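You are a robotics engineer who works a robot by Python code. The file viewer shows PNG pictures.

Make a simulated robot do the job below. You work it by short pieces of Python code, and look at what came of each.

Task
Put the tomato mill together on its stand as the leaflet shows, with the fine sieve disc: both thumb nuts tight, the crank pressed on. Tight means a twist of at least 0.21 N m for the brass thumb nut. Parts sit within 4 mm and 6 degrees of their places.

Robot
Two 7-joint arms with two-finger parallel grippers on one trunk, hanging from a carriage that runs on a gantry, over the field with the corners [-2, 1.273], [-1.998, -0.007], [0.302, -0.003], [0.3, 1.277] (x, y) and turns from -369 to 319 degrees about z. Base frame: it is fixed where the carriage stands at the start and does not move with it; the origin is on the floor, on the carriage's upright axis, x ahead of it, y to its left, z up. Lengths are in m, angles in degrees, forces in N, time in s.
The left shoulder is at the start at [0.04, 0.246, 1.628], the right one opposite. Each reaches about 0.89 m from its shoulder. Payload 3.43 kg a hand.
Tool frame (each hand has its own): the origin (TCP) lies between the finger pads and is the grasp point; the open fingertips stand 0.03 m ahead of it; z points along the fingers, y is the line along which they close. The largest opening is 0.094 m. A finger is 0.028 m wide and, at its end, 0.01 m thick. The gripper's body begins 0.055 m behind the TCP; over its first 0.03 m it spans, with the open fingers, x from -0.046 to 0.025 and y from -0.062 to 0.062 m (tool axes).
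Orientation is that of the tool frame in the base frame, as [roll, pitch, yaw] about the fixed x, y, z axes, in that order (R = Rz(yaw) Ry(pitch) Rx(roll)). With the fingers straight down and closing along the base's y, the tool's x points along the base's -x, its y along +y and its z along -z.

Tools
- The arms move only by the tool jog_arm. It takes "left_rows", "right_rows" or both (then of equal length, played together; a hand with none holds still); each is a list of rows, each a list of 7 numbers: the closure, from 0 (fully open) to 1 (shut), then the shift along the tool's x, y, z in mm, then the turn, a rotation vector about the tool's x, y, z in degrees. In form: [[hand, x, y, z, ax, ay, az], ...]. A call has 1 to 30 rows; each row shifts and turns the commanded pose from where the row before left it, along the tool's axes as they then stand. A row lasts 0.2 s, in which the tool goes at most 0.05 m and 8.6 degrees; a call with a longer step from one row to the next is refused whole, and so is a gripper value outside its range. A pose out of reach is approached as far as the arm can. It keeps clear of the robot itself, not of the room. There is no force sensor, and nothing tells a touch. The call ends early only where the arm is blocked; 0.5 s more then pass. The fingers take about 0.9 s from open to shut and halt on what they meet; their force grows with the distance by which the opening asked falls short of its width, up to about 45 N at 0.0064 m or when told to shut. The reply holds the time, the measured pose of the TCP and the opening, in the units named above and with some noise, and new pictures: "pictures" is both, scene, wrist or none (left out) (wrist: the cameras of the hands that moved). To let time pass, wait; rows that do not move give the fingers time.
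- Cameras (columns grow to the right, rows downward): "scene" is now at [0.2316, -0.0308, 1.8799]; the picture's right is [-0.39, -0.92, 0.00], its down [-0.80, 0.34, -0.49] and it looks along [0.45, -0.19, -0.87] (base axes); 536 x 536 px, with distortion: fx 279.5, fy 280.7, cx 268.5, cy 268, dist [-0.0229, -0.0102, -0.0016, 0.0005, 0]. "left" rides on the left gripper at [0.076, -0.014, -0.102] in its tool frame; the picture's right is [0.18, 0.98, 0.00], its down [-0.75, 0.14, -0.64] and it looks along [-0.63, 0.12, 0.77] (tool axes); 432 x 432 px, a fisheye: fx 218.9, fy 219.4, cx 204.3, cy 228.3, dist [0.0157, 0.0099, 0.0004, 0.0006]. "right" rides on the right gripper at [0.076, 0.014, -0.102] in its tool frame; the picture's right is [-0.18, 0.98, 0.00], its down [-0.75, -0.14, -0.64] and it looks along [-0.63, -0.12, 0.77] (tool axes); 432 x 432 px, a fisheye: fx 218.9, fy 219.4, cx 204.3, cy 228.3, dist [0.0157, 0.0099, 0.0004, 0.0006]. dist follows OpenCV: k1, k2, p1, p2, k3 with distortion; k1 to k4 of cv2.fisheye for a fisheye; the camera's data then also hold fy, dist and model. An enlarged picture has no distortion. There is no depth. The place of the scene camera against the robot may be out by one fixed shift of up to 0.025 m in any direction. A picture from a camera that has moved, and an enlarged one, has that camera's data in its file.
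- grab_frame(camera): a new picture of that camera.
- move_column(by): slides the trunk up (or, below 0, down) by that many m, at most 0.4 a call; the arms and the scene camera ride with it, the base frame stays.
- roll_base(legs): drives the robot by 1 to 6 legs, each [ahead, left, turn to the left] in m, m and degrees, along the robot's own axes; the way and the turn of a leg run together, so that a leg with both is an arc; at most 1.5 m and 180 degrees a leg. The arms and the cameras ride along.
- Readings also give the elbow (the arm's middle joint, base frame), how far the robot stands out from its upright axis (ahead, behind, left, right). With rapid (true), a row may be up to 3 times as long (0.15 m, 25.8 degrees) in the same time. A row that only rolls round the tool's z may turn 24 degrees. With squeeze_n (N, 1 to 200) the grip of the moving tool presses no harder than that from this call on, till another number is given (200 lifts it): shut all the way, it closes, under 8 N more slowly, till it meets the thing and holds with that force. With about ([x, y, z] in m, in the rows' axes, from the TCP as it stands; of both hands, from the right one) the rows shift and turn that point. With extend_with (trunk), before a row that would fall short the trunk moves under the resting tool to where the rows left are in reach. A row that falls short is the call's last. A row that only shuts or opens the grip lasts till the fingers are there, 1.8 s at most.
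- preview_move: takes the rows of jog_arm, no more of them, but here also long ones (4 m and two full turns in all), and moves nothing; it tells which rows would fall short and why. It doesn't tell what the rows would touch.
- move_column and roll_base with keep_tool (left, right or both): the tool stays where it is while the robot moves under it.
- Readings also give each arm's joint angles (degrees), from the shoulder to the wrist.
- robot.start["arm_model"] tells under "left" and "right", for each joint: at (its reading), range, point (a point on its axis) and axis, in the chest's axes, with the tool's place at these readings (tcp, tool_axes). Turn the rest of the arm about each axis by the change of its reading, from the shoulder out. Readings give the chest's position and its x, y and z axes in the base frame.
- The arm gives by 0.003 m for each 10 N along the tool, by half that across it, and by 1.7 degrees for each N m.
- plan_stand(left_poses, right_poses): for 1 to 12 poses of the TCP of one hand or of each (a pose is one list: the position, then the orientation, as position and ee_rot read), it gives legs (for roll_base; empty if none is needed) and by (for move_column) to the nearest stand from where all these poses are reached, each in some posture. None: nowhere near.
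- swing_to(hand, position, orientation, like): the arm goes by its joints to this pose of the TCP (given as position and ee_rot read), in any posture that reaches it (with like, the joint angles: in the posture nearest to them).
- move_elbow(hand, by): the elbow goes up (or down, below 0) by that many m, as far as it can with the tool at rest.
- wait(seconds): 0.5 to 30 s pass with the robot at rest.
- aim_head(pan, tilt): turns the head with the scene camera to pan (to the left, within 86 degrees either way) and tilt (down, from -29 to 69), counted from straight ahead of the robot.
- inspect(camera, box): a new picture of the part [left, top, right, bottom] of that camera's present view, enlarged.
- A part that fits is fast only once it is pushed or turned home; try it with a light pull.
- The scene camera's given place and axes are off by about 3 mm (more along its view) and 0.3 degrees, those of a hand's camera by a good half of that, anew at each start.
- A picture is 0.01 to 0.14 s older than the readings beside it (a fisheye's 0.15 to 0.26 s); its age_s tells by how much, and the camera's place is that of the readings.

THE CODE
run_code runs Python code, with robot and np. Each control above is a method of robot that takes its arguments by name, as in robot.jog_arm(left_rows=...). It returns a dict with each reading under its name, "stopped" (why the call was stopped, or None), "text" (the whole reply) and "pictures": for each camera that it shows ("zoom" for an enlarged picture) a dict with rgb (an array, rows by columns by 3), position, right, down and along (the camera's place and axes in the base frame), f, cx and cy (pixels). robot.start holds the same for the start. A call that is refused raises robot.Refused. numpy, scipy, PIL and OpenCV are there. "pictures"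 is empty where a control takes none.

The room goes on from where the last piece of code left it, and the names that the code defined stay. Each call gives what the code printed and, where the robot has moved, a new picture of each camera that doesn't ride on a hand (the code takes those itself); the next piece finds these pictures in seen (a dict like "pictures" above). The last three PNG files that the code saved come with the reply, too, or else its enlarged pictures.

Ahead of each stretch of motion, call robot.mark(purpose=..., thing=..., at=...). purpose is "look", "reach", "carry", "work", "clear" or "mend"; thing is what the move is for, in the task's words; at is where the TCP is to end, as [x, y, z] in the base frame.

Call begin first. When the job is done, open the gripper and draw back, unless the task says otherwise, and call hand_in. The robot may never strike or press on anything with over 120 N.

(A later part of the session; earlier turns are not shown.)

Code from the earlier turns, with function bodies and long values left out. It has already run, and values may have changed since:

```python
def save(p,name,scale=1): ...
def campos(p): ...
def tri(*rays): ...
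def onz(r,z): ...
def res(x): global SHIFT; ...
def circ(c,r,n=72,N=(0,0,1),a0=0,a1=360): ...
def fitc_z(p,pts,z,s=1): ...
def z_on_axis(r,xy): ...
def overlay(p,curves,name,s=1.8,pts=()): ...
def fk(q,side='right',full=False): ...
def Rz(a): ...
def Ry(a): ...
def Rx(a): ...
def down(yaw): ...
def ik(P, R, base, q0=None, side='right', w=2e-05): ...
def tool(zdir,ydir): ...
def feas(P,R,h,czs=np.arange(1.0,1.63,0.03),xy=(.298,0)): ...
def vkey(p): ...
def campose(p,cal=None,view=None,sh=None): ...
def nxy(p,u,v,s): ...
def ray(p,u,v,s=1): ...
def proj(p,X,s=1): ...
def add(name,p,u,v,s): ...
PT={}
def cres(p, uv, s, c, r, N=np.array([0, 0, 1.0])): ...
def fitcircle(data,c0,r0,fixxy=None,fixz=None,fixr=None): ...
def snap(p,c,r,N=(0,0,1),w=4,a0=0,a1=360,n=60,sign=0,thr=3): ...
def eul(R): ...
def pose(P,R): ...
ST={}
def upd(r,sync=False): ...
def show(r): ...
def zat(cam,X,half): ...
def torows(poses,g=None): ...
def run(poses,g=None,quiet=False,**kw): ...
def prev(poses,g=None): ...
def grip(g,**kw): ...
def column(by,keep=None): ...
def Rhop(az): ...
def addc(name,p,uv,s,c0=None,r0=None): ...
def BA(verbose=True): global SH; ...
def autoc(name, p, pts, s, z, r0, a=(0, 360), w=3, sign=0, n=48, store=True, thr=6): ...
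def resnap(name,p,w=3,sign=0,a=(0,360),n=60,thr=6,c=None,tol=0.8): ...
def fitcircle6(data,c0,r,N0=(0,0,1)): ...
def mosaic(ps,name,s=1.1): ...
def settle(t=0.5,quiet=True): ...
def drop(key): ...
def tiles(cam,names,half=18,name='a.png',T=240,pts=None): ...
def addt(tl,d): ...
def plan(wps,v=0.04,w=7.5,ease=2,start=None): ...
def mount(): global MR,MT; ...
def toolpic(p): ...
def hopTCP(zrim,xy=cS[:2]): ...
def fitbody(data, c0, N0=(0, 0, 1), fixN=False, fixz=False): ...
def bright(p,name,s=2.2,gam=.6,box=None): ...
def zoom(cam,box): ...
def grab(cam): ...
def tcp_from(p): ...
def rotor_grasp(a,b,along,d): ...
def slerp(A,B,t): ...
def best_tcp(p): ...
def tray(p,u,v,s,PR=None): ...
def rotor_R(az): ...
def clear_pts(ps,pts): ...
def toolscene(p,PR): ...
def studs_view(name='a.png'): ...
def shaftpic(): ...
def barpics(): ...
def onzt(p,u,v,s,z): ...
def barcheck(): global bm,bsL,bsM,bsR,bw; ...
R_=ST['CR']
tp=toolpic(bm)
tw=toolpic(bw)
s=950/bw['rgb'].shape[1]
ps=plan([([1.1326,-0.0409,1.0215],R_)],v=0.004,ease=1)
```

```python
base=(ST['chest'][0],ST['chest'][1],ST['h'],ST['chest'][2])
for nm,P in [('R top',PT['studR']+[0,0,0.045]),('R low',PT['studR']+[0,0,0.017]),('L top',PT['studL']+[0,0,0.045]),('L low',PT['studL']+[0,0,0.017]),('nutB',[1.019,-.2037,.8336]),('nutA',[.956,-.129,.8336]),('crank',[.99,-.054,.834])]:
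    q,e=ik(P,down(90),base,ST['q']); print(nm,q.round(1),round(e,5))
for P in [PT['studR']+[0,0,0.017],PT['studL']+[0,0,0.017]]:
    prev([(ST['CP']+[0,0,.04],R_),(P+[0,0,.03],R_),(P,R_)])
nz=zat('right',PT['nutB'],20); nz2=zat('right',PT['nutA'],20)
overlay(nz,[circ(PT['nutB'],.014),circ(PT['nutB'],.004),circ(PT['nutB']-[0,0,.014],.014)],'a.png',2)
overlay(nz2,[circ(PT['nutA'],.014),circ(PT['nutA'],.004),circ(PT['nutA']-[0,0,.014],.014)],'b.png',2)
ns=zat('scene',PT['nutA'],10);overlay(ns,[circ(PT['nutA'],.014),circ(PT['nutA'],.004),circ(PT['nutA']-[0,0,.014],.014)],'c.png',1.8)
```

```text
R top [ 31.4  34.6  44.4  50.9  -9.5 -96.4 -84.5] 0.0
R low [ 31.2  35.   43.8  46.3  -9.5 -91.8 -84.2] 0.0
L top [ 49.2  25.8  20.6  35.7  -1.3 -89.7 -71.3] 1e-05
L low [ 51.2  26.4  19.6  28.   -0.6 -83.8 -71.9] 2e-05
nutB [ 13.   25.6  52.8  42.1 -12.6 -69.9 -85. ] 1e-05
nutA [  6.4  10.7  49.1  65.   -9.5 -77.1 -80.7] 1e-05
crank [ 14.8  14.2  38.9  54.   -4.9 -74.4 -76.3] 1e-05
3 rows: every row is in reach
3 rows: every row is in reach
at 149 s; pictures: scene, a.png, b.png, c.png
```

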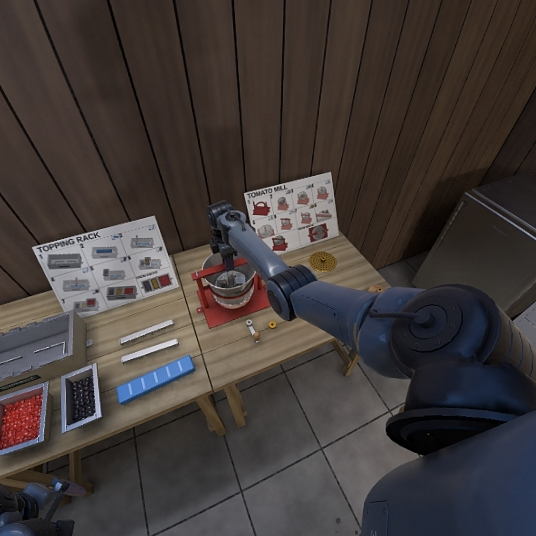

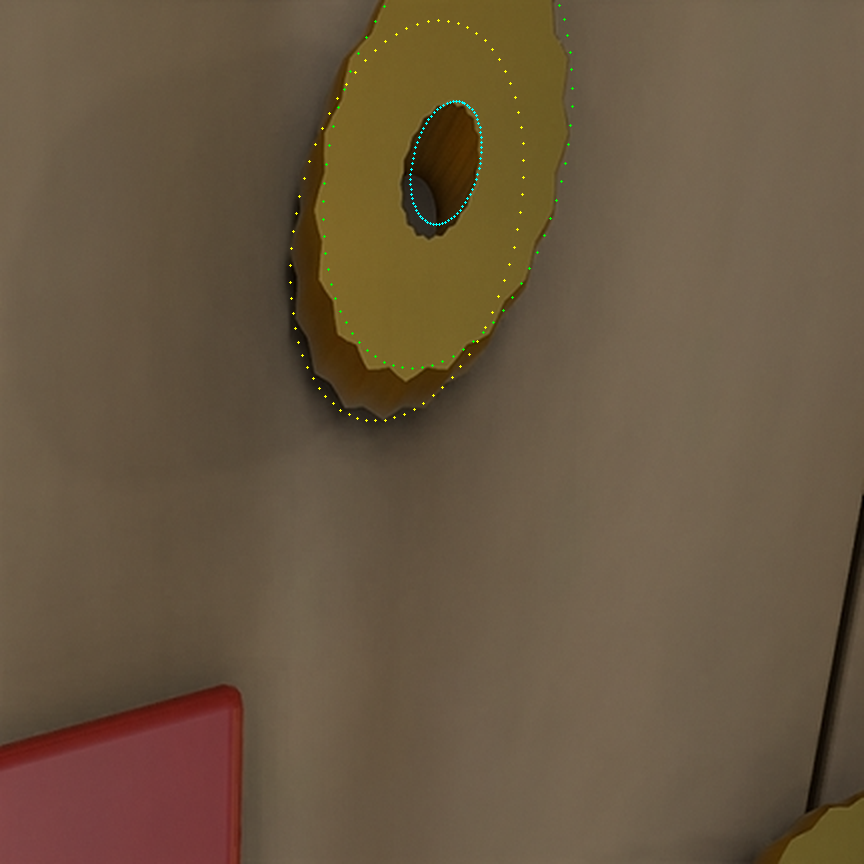

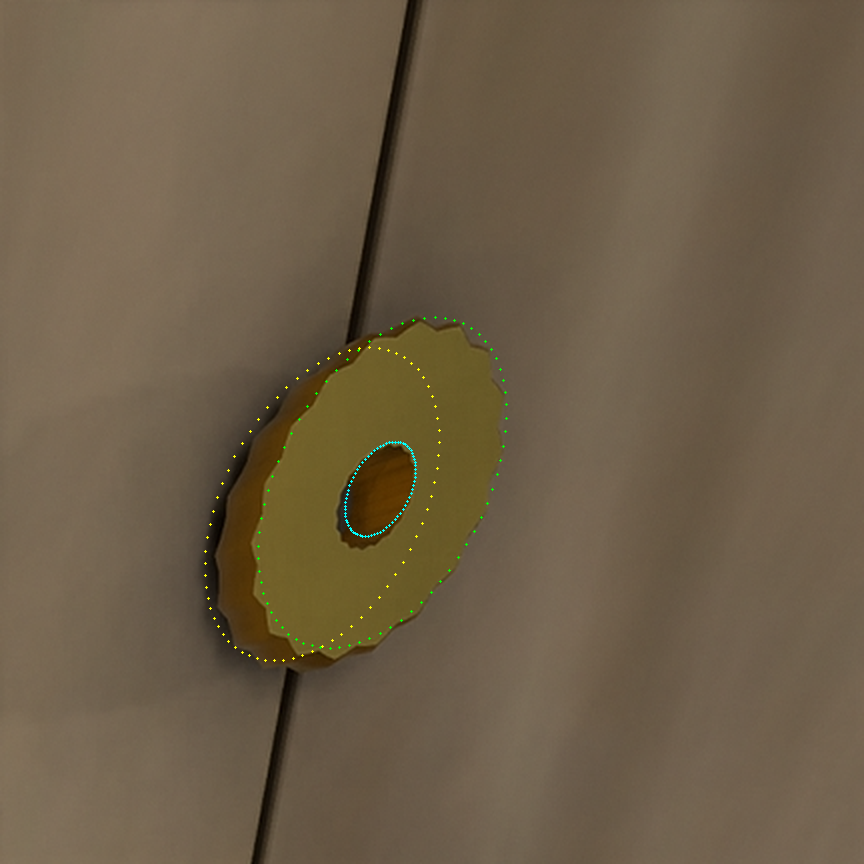

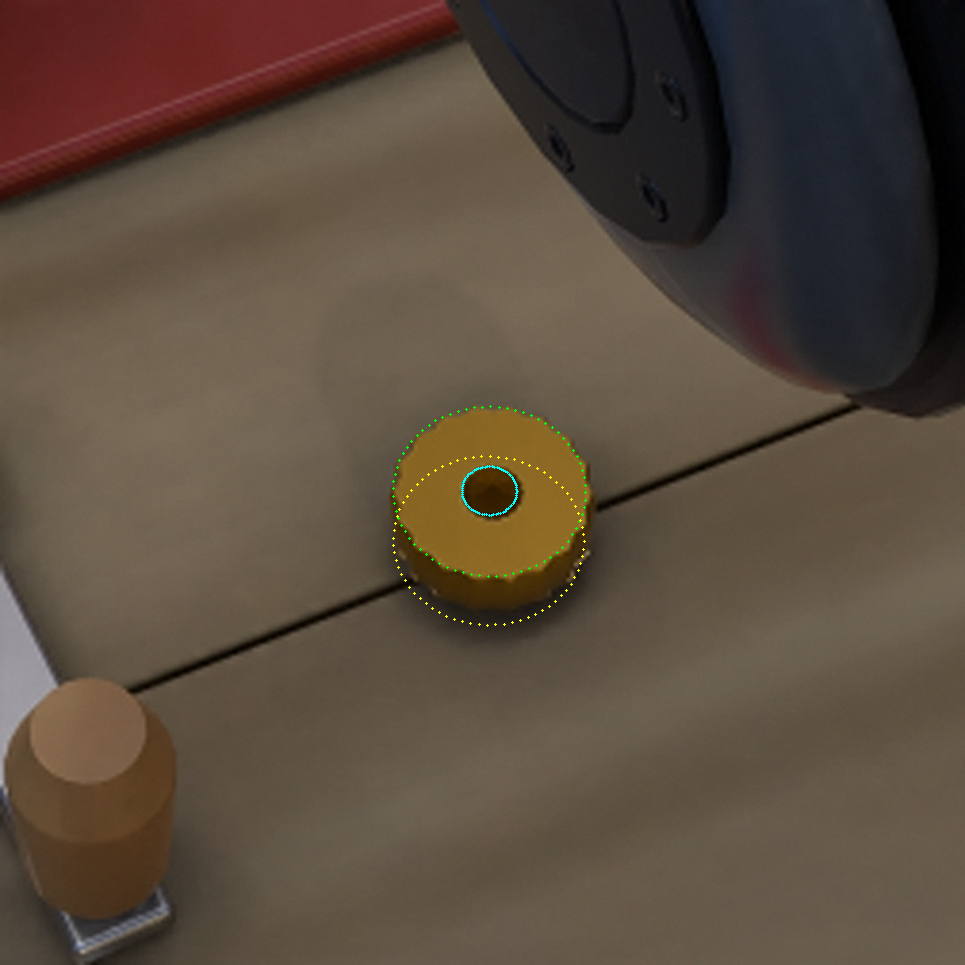

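```python
robot.mark(purpose="clear",thing="cross bar",at=[1.1326,-0.0409,1.065])
r=run([(np.array([1.1326,-0.0409,1.0235]),R_)],1.0,quiet=True)
r=grip(0.53,quiet=True); print(r['right_opening'])
robot.mark(purpose="reach",thing="brass thumb nut",at=[1.0195,-0.2033,0.834])
nB=np.array([1.0195,-0.2033,0.870])
ps=plan([([1.1326,-0.0409,1.085],R_),([1.07,-0.13,1.085],down(90)),([1.0195,-0.2033,1.06],down(90)),(nB,down(90))],v=0.04)
tips=clear_pts(ps,[np.array([sx*.014,sy*.033,.0306]) for sx in(-1,1) for sy in (-1,1)])
for (p,_),t in zip(ps,tips):
    d=np.linalg.norm(t[:,:2]-PT['shaft'][:2],axis=1)
    print(p.round(4),d.min().round(3),t[:,2].min().round(3))
prev(ps)
```

```text
0.0438
[ 1.1322 -0.0414  1.0359] 0.035 1.005
[ 1.1286 -0.0466  1.0597] 0.03 1.029
[ 1.1125 -0.0695  1.0826] 0.02 1.052
[ 1.0913 -0.0997  1.0847] 0.046 1.054
[ 1.07   -0.1301  1.0815] 0.081 1.051
[ 1.0492 -0.1602  1.0746] 0.117 1.044
[ 1.0331 -0.1836  1.0531] 0.145 1.023
[ 1.0261 -0.1937  1.0181] 0.157 0.988
[ 1.0226 -0.1988  0.9814] 0.163 0.951
[ 1.0207 -0.2016  0.9444] 0.167 0.914
[ 1.0198 -0.2029  0.9072] 0.168 0.877
[ 1.0195 -0.2033  0.8824] 0.169 0.852
[ 1.0195 -0.2033  0.87  ] 0.169 0.839
13 rows: every row is in reach
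at 151 s; pictures: scene
```

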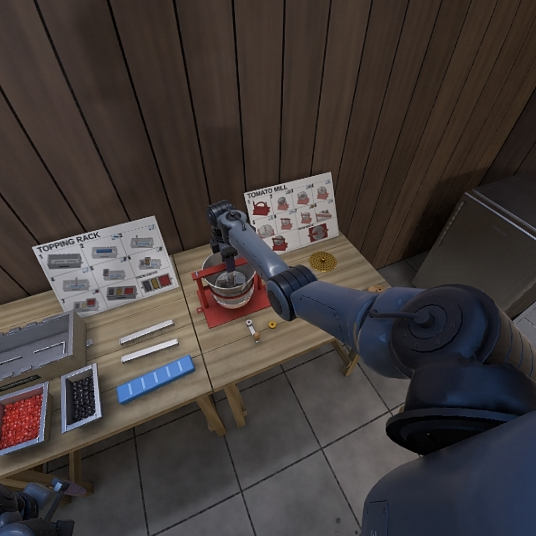

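```python
r=run(ps,0.53); settle(0.5)
n1=zat('right',PT['nutB'],22)
uv=snap(n1,PT['nutB'],.0044,w=14,thr=2)
c,rr,sd=fitc_z(n1,uv,0.814); print(c,rr,sd,len(uv))
overlay(n1,[circ(c,.014),circ(c,rr),circ(c-[0,0,.010],.014)],'a.png',2)
save(grab('right'),'b.png',2)
print(tcp_from(n1)[0],ST['P'])
```

```text
t 153.7 P [ 1.0209 -0.2038  0.8708] rot [-179.9, 0.2, -90.1] open 0.0438 err mm [ 1.4 -0.5  0.8] deg [ 0.2 -0.1 -0.1] 
  q [ 12.1  21.2  56.3  54.5  -7.1 -78.5 -91.7] chest [0.2946 0.0009 1.4581] h 50.03 stopped None
   ["right joints allow a turn about the tool's z of: [360.0, -240.0]"]
[ 1.0197 -0.2036  0.814 ] 0.004373076784548355 7.00178407988795e-05 60
[ 1.0209 -0.2035  0.8705] [ 1.0206 -0.2037  0.871 ]
at 154 s; pictures: scene, a.png, b.png
```

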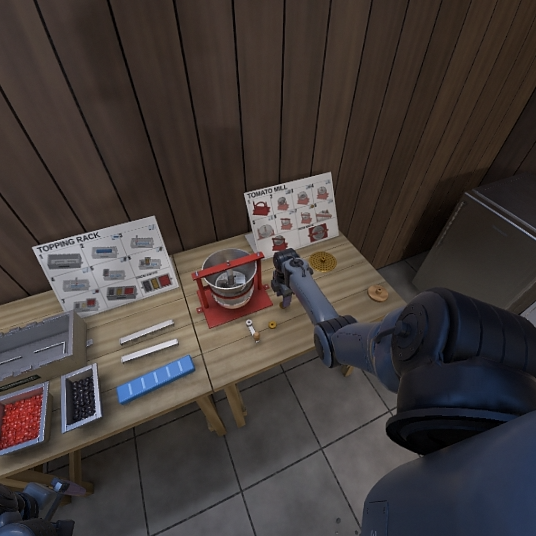

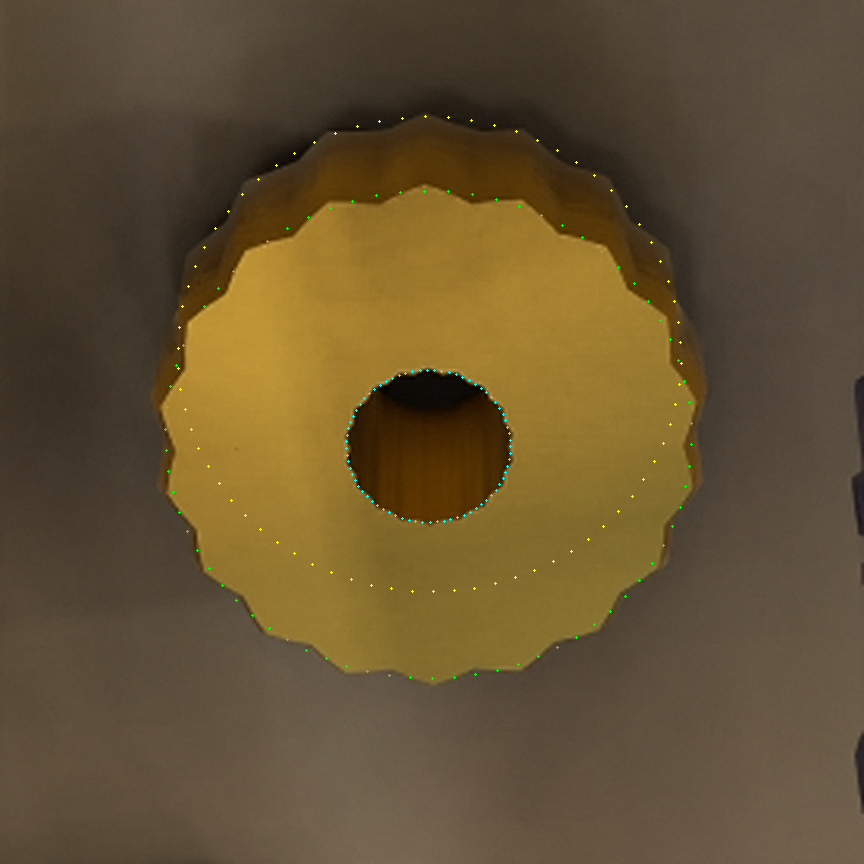

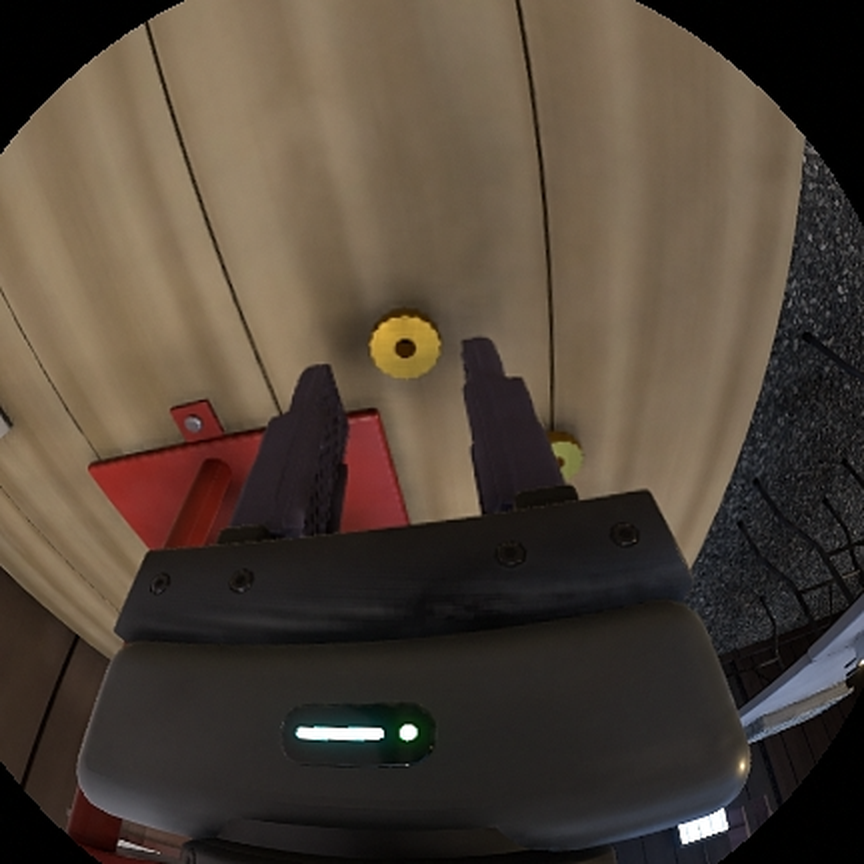

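```python
ps=plan([([1.0187,-0.2035,0.8335],down(90))],v=0.018,ease=1)
r=run(ps,0.56); 
r=grip(1.0,squeeze_n=30); settle(0.5)
def nutpic(zt=0.0200,name='a.png'):
    p=zoom('right',[178,170,226,218]);t=toolpic(p)
    c0=np.array([0,0,zt]);uv=snap(t,c0,.0044,w=30,thr=2)
    c,rr,sd=fitc_z(t,uv,zt)
    uv=snap(t,c,rr,w=6,thr=2);c,rr,sd=fitc_z(t,uv,zt)
    overlay(t,[circ(c,.014),circ(c,rr),circ(c+[0,0,.010],.014)],name,2)
    print('nut in tool',c,round(rr,5),round(sd,5),len(uv));return p,c
pn,cn=nutpic(ST['P'][2]-0.814)
sM=zat('scene',PT['shaft']+[0,0,-.04],45);save(sM,'b.png',1.8)
print(tcp_from(pn)[0],ST['P'])
```

```text
t 155.4 P [ 1.0196 -0.2034  0.8332] rot [180.0, 0.3, -90.1] open 0.0418 err mm [ 0.9  0.1 -0.3] deg [ 0.3 -0.  -0.1] 
  q [ 13.8  24.1  54.6  43.3  -6.6 -70.8 -91.7] chest [0.2946 0.0009 1.4581] h 50.03 stopped None
   ["right joints allow a turn about the tool's z of: [350.0, -150.0]"]
t 156.8 P [ 1.0196 -0.2034  0.833 ] rot [180.0, 0.3, -90.1] open 0.0271 err mm [ 0.9  0.1 -0.5] deg [ 0.3 -0.  -0.1] 
  q [ 13.8  24.1  54.6  43.3  -6.6 -70.8 -91.6] chest [0.2946 0.0009 1.4581] h 50.03 stopped None
   ["right joints allow a turn about the tool's z of: [350.0, -150.0]"]
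nut in tool [0.     0.0003 0.019 ] 0.00436 7e-05 60
[ 1.0186 -0.2037  0.8345] [ 1.0196 -0.2034  0.833 ]
at 157 s; pictures: scene, a.png, b.png
```

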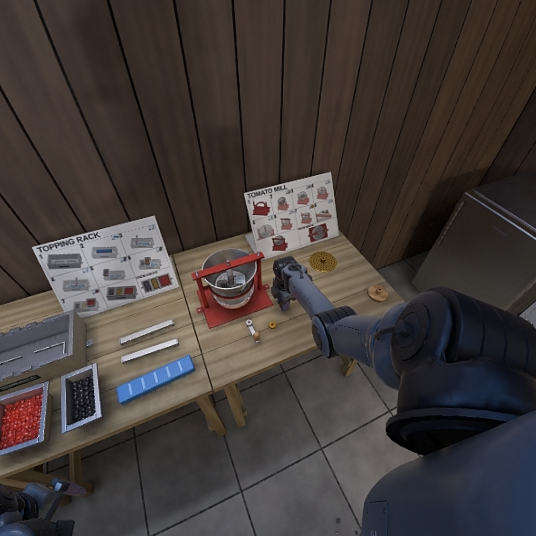

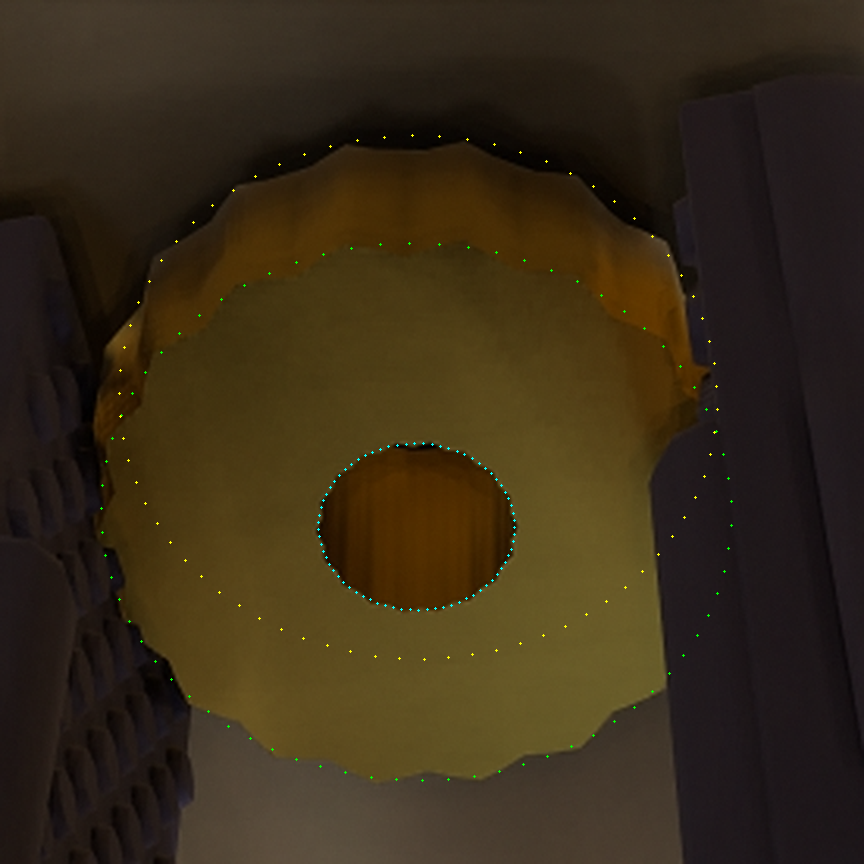

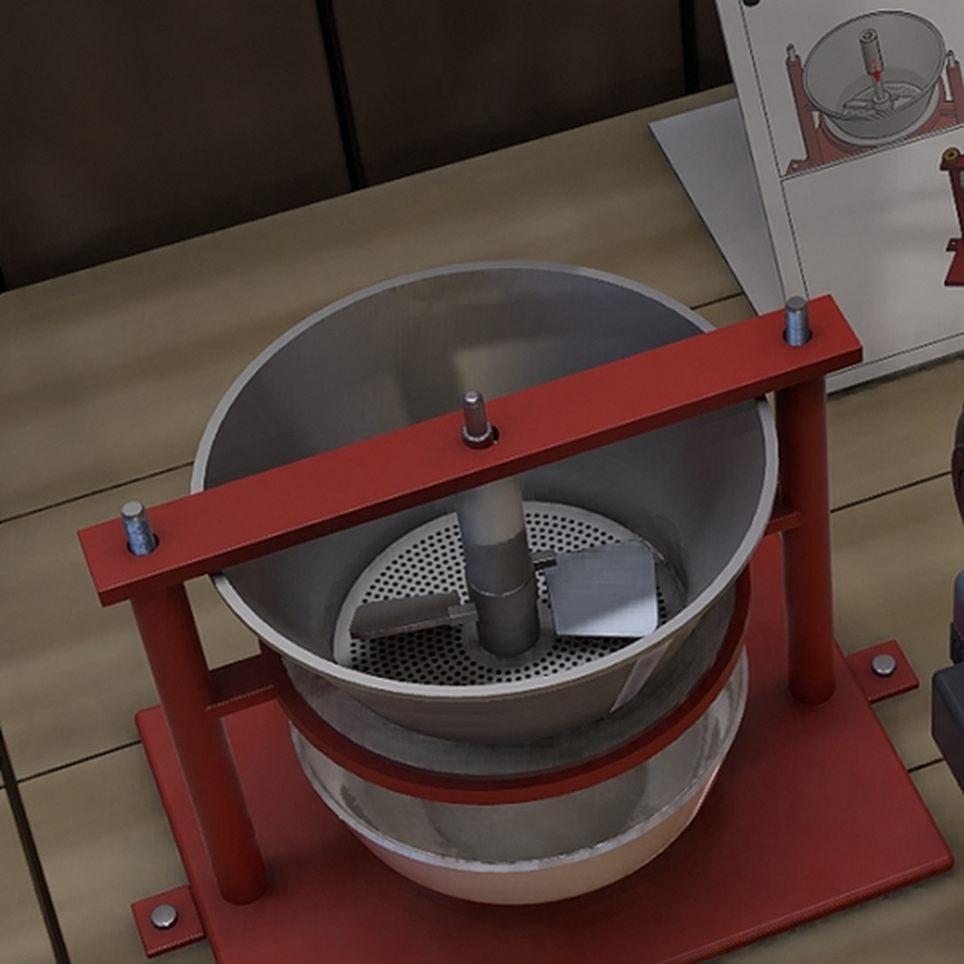

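```python
robot.mark(purpose="carry",thing="brass thumb nut",at=[1.1332,-0.1528,1.049])
SR=PT['studR'].copy()
Y0=158
ps=plan([([1.0187,-0.2035,0.93],down(90)),([1.025,-0.200,1.10],down(125)),([1.10,-0.168,1.105],down(Y0)),([SR[0]-.0005,SR[1],1.085],down(Y0))],v=0.036,ease=3)
tips=clear_pts(ps,[np.array([sx*.014,sy*.026,.0335]) for sx in(-1,1) for sy in (-1,1)])
bod=clear_pts(ps,[np.array([sx,sy*.062,-.055]) for sx in(-.046,.025) for sy in (-1,1)])
for (p,R),t,b in zip(ps,tips,bod):
    d=np.linalg.norm(t[:,:2]-PT['shaft'][:2],axis=1);db=np.linalg.norm(b[:,:2]-PT['shaft'][:2],axis=1)
    print(p.round(4),d.min().round(3),t[:,2].min().round(3),'body',db.min().round(3),b[:,2].min().round(3))
prev(ps)
r=run(ps,1.0); settle(0.5)
pn,cn=nutpic(0.0192)
w1=zat('right',SR,16);overlay(w1,[circ(SR,.003),circ(SR-[0,0,.016],.0049)],'b.png',2)
s1=zat('scene',SR+[0,0,.02],20);save(s1,'c.png',1.6)
```

```text
[ 1.0187 -0.2035  0.842 ] 0.173 0.809 body 0.128 0.897
[ 1.0188 -0.2035  0.8591] 0.173 0.826 body 0.128 0.914
[ 1.0189 -0.2034  0.8848] 0.172 0.851 body 0.127 0.94
[ 1.0194 -0.2031  0.919 ] 0.171 0.885 body 0.125 0.974
[ 1.02   -0.2028  0.9531] 0.17 0.92 body 0.123 1.008
[ 1.0209 -0.2023  0.9873] 0.168 0.954 body 0.12 1.042
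[ 1.0221 -0.2016  1.0214] 0.166 0.988 body 0.118 1.076
[ 1.0254 -0.2001  1.0514] 0.163 1.018 body 0.116 1.106
[ 1.0317 -0.1973  1.0749] 0.157 1.041 body 0.112 1.13
[ 1.0411 -0.1932  1.0914] 0.149 1.058 body 0.107 1.146
[ 1.0536 -0.1878  1.1006] 0.139 1.067 body 0.1 1.156
[ 1.0695 -0.181   1.1028] 0.126 1.069 body 0.09 1.158
[ 1.0899 -0.1721  1.1012] 0.111 1.068 body 0.077 1.156
[ 1.1114 -0.1625  1.0954] 0.096 1.062 body 0.06 1.15
[ 1.1258 -0.156   1.0889] 0.087 1.055 body 0.048 1.144
[ 1.1327 -0.1528  1.085 ] 0.083 1.051 body 0.042 1.14
16 rows: every row is in reach
t 161.1 P [ 1.132  -0.1524  1.0869] rot [180.0, 0.0, -22.1] open 0.0271 err mm [-0.7  0.4  1.9] deg [-0.   0.  -0.1] 
  q [  33.3   36.    48.9   51.2  -31.8  -99.8 -134.2] chest [0.2958 0.0025 1.4587] h 50.03 stopped None
   ["right joints allow a turn about the tool's z of: [360.0, -80.0]"]
nut in tool [-0.0002  0.0003  0.0192] 0.00434 9e-05 60
at 162 s; pictures: scene, a.png, b.png, c.png
```

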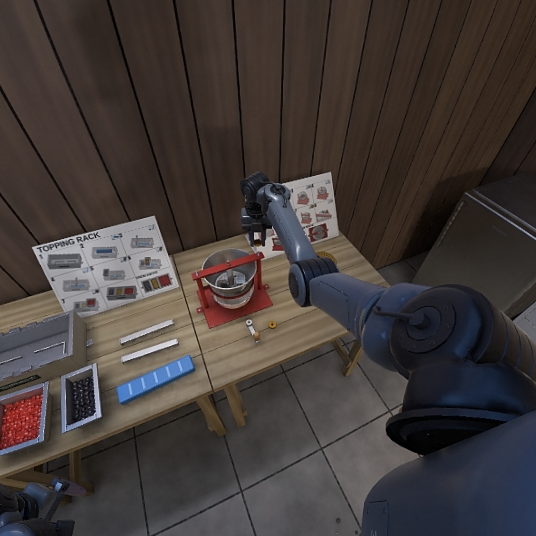

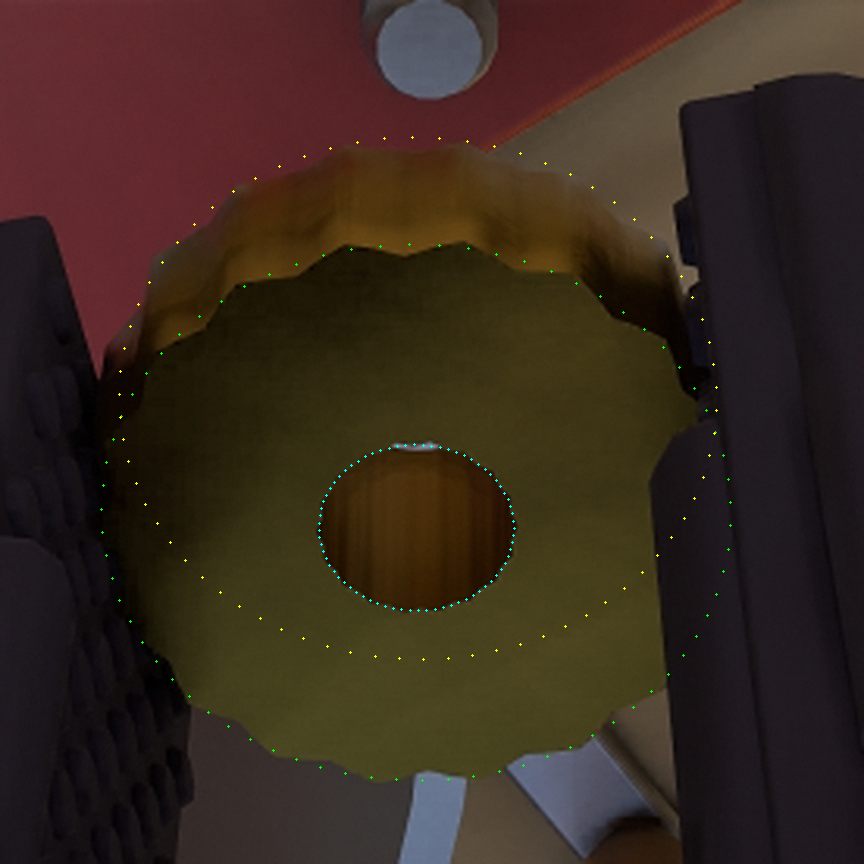

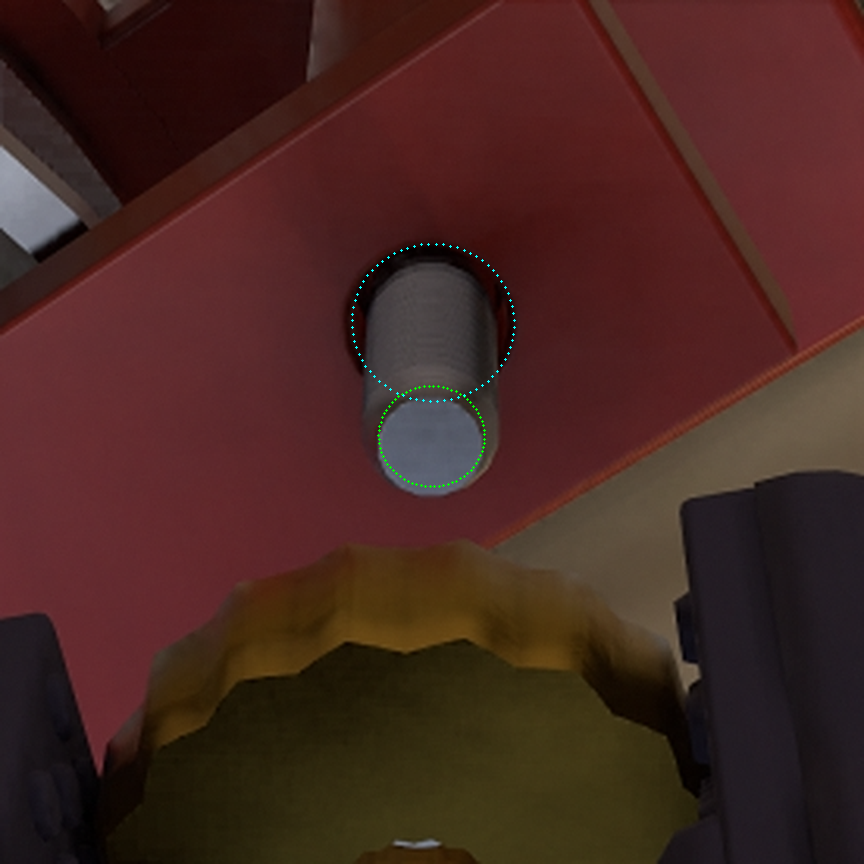

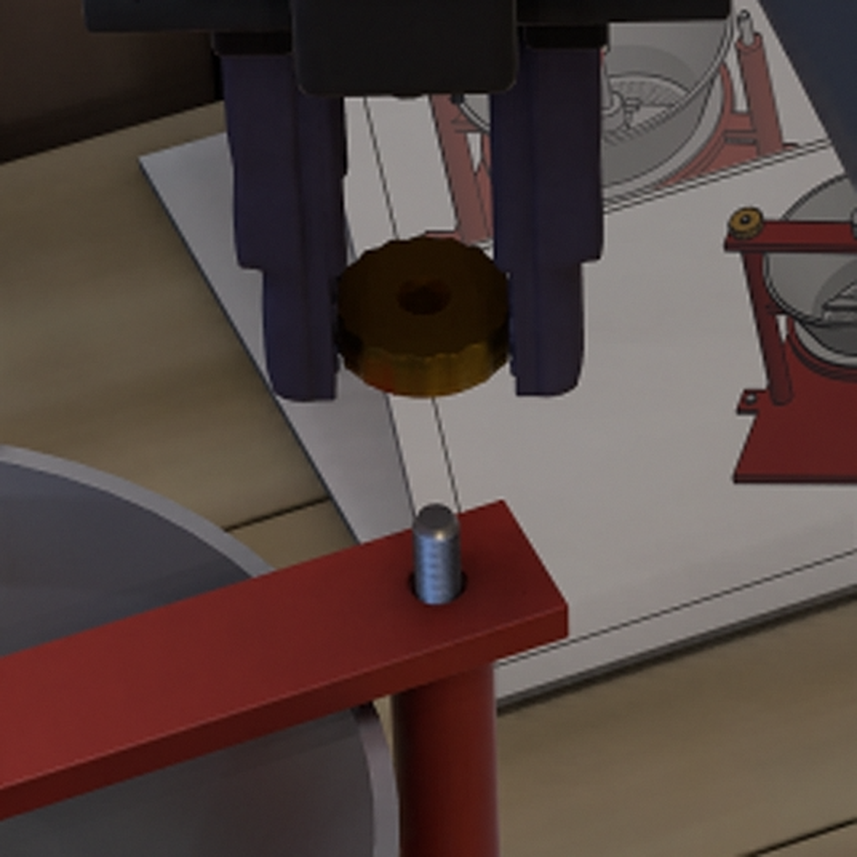

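```python
def studoff(S,w,s,zt=0.0192,uvn=None,uvs=None):
    t=toolpic(w);Pt,Rt=tcp_from(w)
    z=(Pt[2]+ST['P'][2])/2-S[2]
    c0=Rt.T@(S-Pt);c0[2]=z
    uv=snap(t,c0,.003,w=10,thr=2,sign=-1);c,rr,sd=fitc_z(t,uv,z)
    uv=snap(t,c,rr,w=4,thr=2,sign=-1);c,rr,sd=fitc_z(t,uv,z)
    print('stud in tool',c,round(rr,5),round(sd,5),len(uv),' world offset stud-tcp',Rt@c, 'TCP cam',Pt,'rd',ST['P'],'cmd',ST['CP'])
    return c
c=studoff(SR,w1,s1)
a=onz(ray(s1,436,519,1.6),1.016);b=onz(ray(s1,423.5,296,1.6),ST['P'][2]-.0192);print(a,b,b-a)
overlay(s1,[circ(a,.003),circ([a[0],a[1],ST['P'][2]-.0192],.014),circ([a[0],a[1],ST['P'][2]-.0192],.0044),circ([a[0],a[1],1.0],.0049)],'a.png',2)
```

```text
stud in tool [-0.0009  0.0005  0.0705] 0.00301 0.00011 60  world offset stud-tcp [-0.001  -0.0001 -0.0705] TCP cam [ 1.1334 -0.1522  1.0858] rd [ 1.132  -0.1526  1.087 ] cmd [ 1.1327 -0.1528  1.085 ]
[ 1.1327 -0.1527  1.016 ] [ 1.1312 -0.1516  1.0678] [-0.0015  0.0011  0.0518]
at 162 s; pictures: a.png
```

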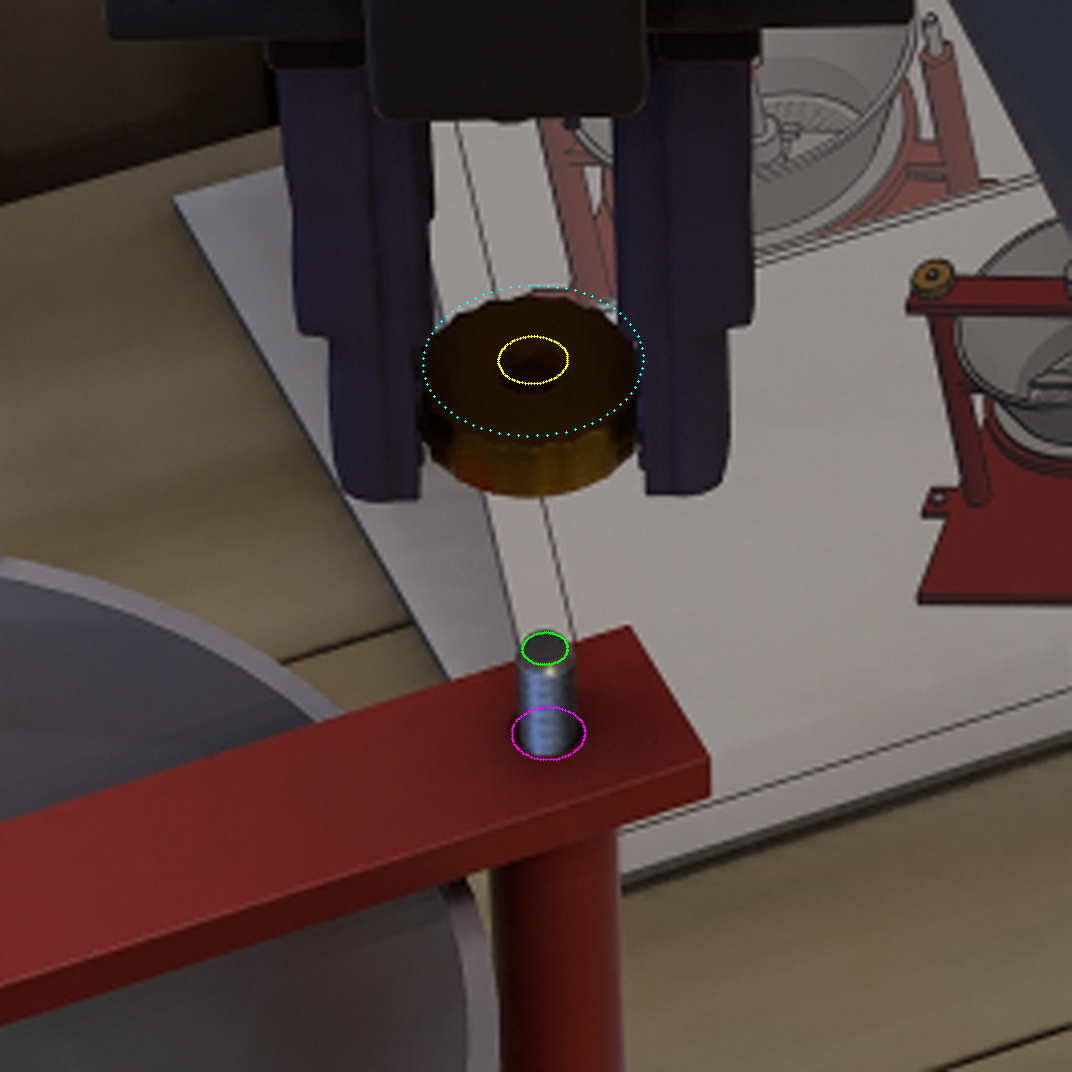

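```python
AX=np.array([1.1325,-0.1530])
ps=plan([([AX[0],AX[1],1.052],down(Y0))],v=0.014,ease=1)+[(np.array([AX[0],AX[1],z]),down(Y0)) for z in (1.049,1.046)]
r=run(ps,1.0); settle(0.5)
def nutcheck(S,zt=0.0192,half=12):
    global pn,cn,s1
    pn,cn=nutpic(zt)
    s1=zat('scene',S+[0,0,.003],half)
    zz=ST['P'][2]-zt
    a=np.array([S[0]-.0004,S[1],zz])
    overlay(s1,[circ(a,.014),circ(a,.0044),circ([a[0],a[1],1.0],.0049)],'b.png',1.8)
    print('rd',ST['P'],'cam',tcp_from(pn)[0],'cmd',ST['CP'])
nutcheck(SR)
```

```text
t 163.1 P [ 1.1321 -0.1519  1.0469] rot [180.0, 0.0, -22.1] open 0.0271 err mm [-0.4  1.1  0.9] deg [-0.   0.  -0.1] 
  q [  31.8   37.2   46.3   45.1  -30.5  -92.9 -134. ] chest [0.2959 0.0024 1.4587] h 50.03 stopped None
   ["right joints allow a turn about the tool's z of: [360.0, -70.0]"]
nut in tool [-0.0001  0.0003  0.0192] 0.00436 7e-05 60
rd [ 1.1322 -0.1519  1.0472] cam [ 1.1335 -0.152   1.0468] cmd [ 1.1325 -0.153   1.046 ]
at 164 s; pictures: scene, a.png, b.png
```

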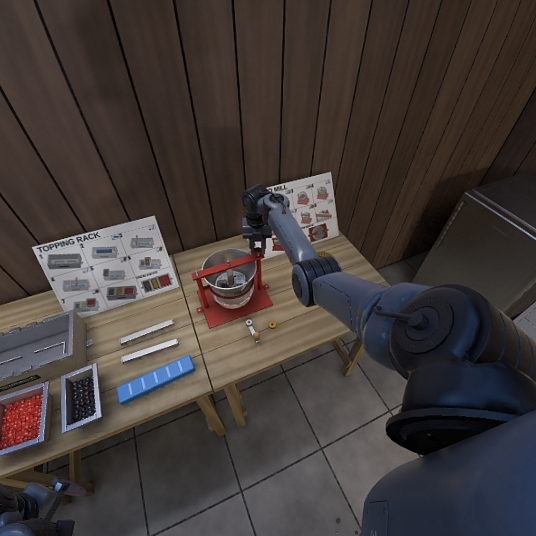

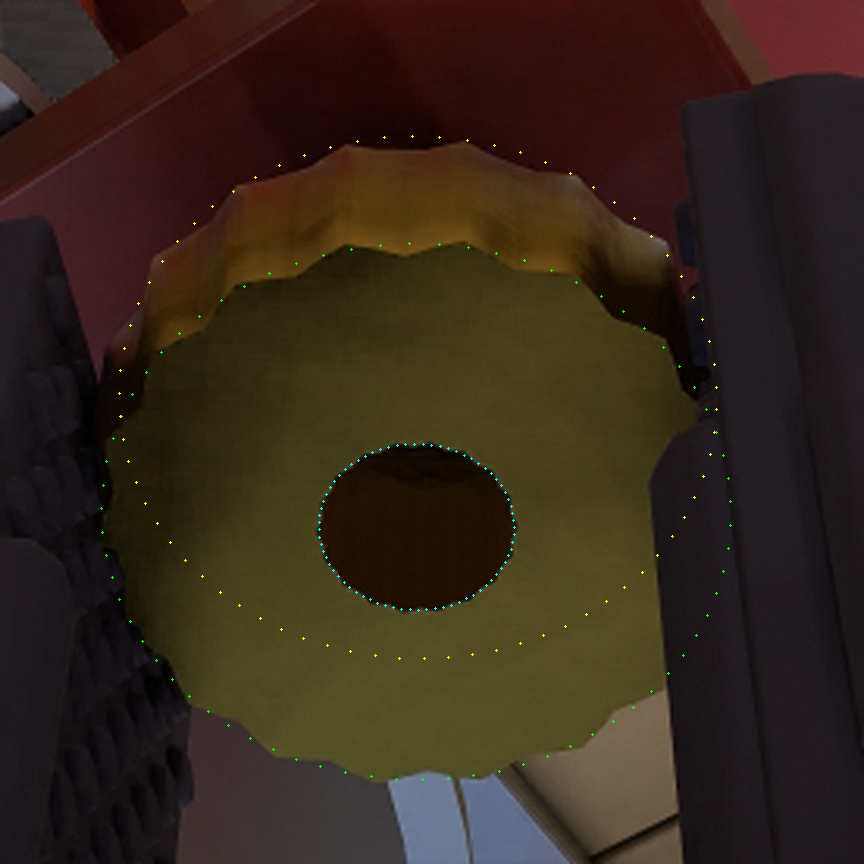

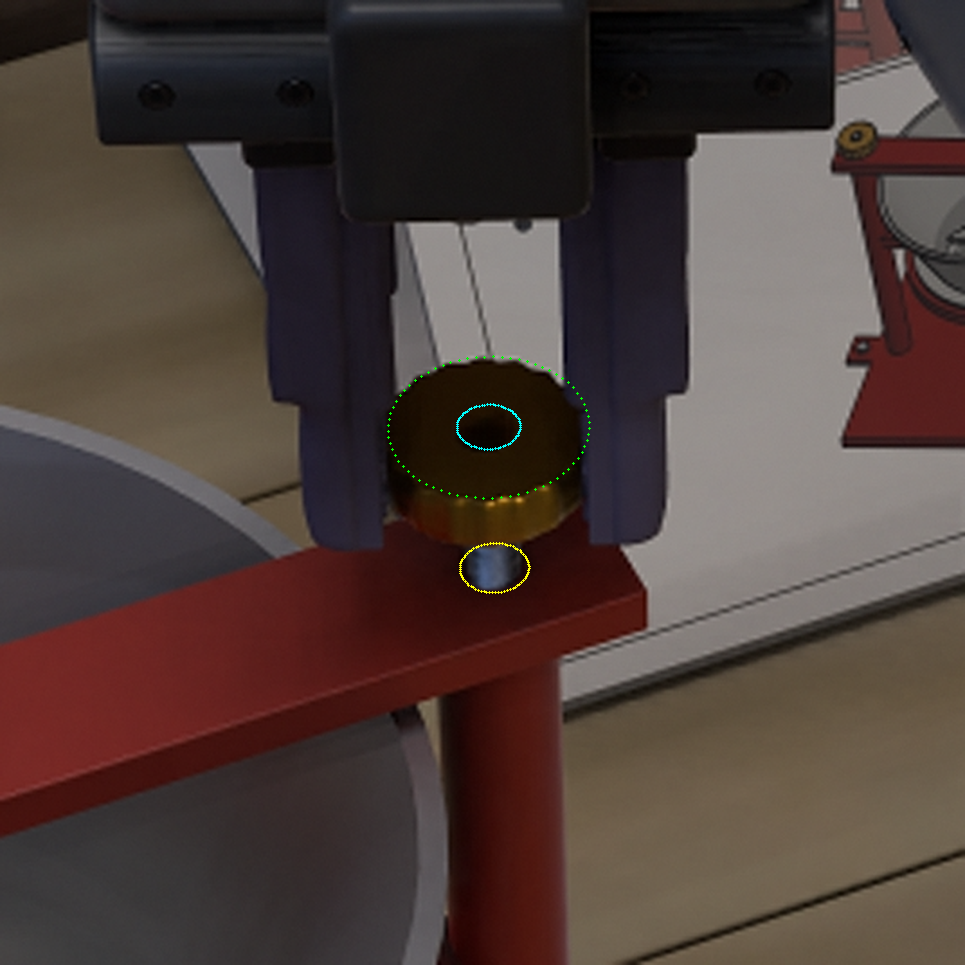

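```python
def zavg(n=4):
    return np.mean([tcp_from(grab('right'))[0] for _ in range(n)],0)
print('before',zavg())
ps=[(np.array([AX[0],AX[1],z]),down(Y0)) for z in (1.0445,1.043)]
r=run(ps,1.0); settle(0.5)
nutcheck(SR); print(zavg())
t=toolpic(pn);bright(pn,'c.png') if False else None
im=pn['rgb'][190:330,140:280].astype(float);im=np.clip((im/ im.max())**0.6*255,0,255).astype(np.uint8)
from PIL import Image
Image.fromarray(im).resize((700,700),Image.BICUBIC).save('c.png')
```

```text
before [ 1.1335 -0.152   1.0468]
t 164.3 P [ 1.1327 -0.1532  1.0434] rot [180.0, 0.0, -22.1] open 0.0271 err mm [ 0.2 -0.2  0.4] deg [-0.   0.  -0.1] 
  q [  31.6   37.2   46.1   44.8  -30.4  -92.4 -134. ] chest [0.2959 0.0024 1.4587] h 50.03 stopped None
   ["right joints allow a turn about the tool's z of: [360.0, -70.0]"]
nut in tool [-0.0001  0.0003  0.0192] 0.00436 7e-05 60
rd [ 1.1327 -0.1532  1.0433] cam [ 1.134  -0.1528  1.0445] cmd [ 1.1325 -0.153   1.043 ]
[ 1.134  -0.1528  1.0445]
at 165 s; pictures: scene, a.png, b.png, c.png
```

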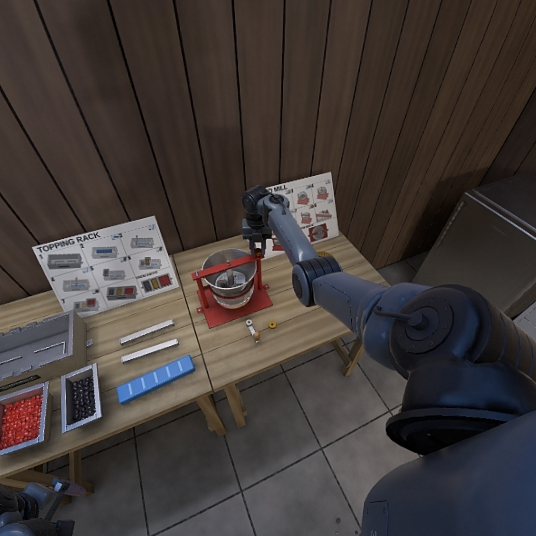

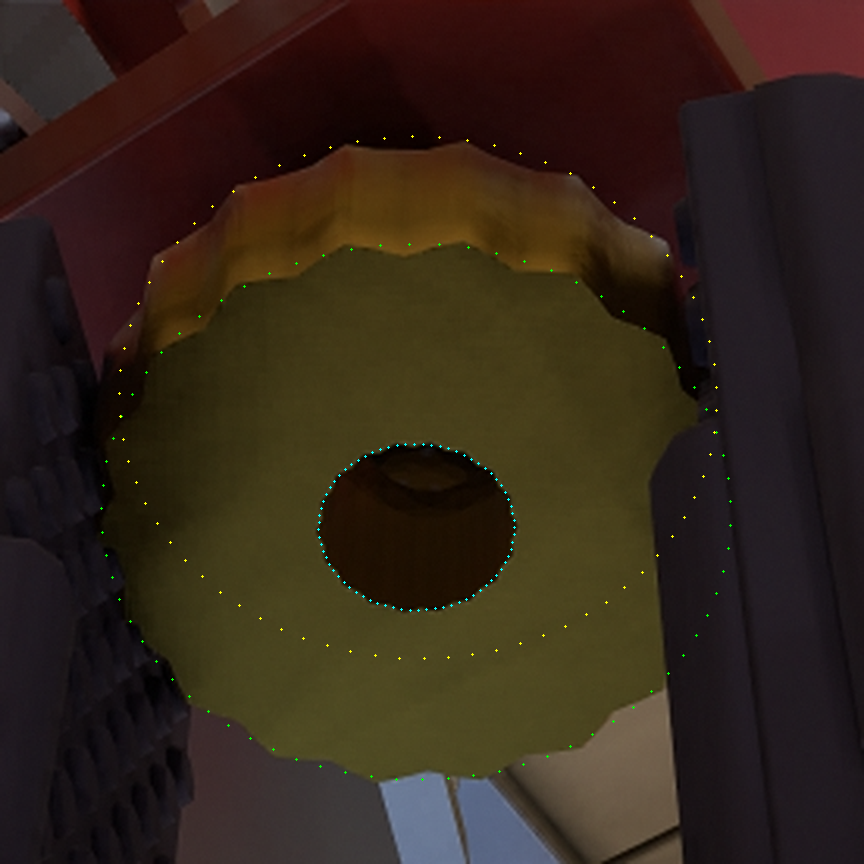

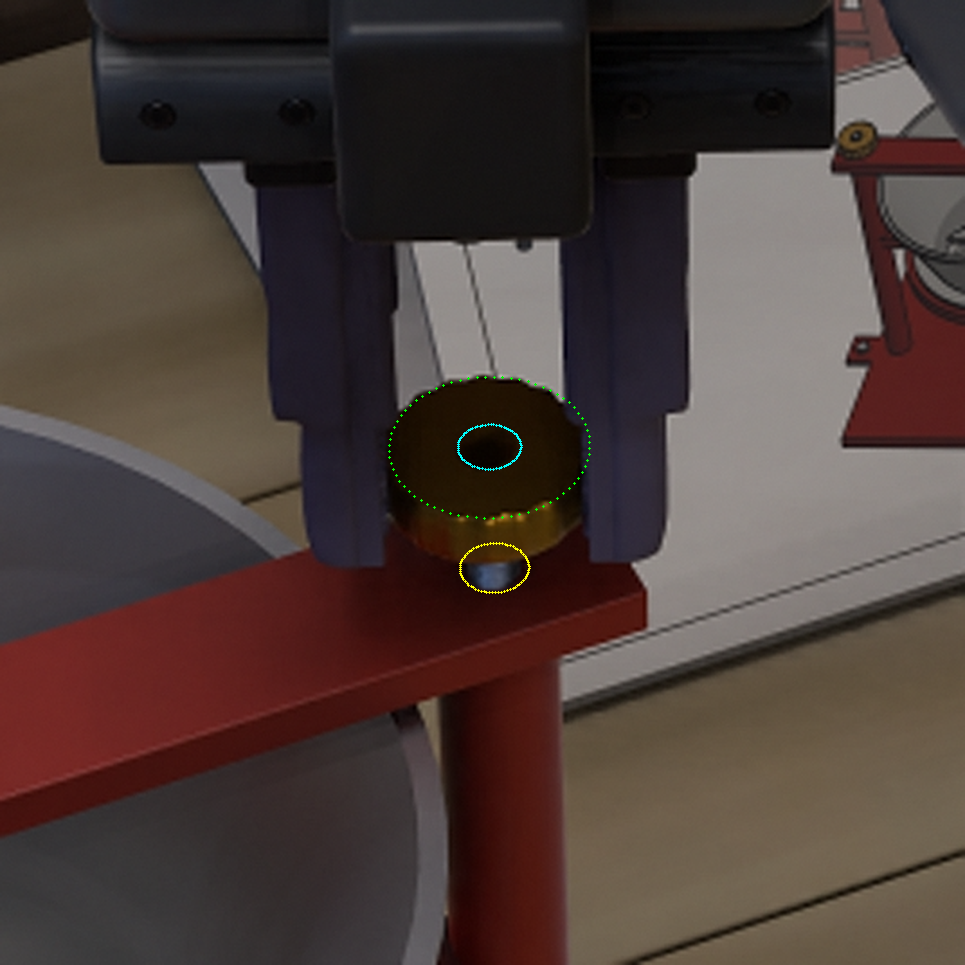

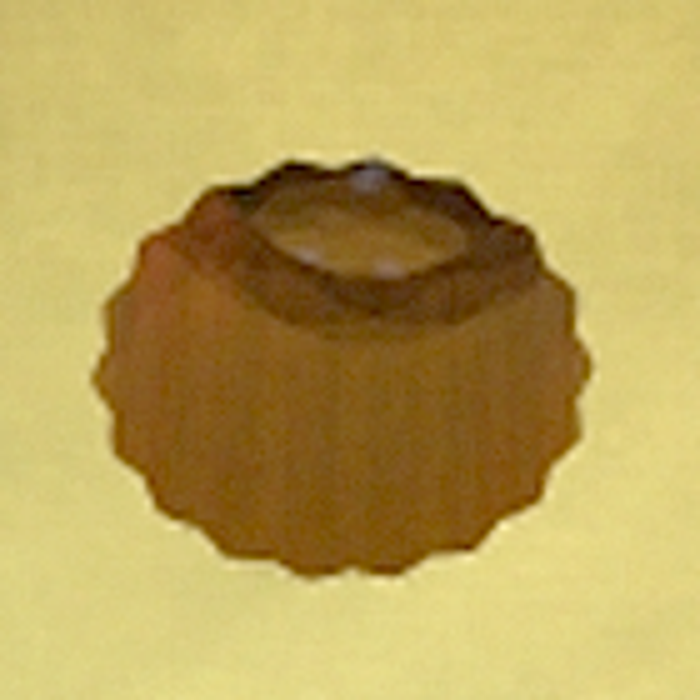

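```python
def holepic(name='c.png'):
    p=zoom('right',[193,195,210,212]) if False else zoom('right',[190,191,212,213])
    im=p['rgb'].astype(float);im=np.clip((im/np.percentile(im,99.5))**0.6*255,0,255).astype(np.uint8)
    Image.fromarray(im).resize((864,864),Image.BICUBIC).save(name);return p
h0=holepic('h0.png')
ps=[(np.array([AX[0],AX[1]-.0002,z]),down(Y0)) for z in (1.041,1.039)]
r=run(ps,1.0); settle(0.5)
nutcheck(SR); h1=holepic()
```

```text
t 165.5 P [ 1.1315 -0.1543  1.0394] rot [179.9, 0.2, -22.1] open 0.0271 err mm [-1.  -1.1  0.4] deg [-0.02  0.22 -0.1 ] 
  q [  31.7   37.6   45.6   43.6  -30.   -91.5 -134.1] chest [0.2956 0.0024 1.4586] h 50.03 stopped None
   ["right joints allow a turn about the tool's z of: [360.0, -70.0]"]
nut in tool [-0.0001  0.0003  0.0192] 0.00432 0.00013 59
rd [ 1.1316 -0.1543  1.0394] cam [ 1.133  -0.1534  1.0386] cmd [ 1.1325 -0.1532  1.039 ]
at 166 s; pictures: scene, a.png, b.png, c.png
```

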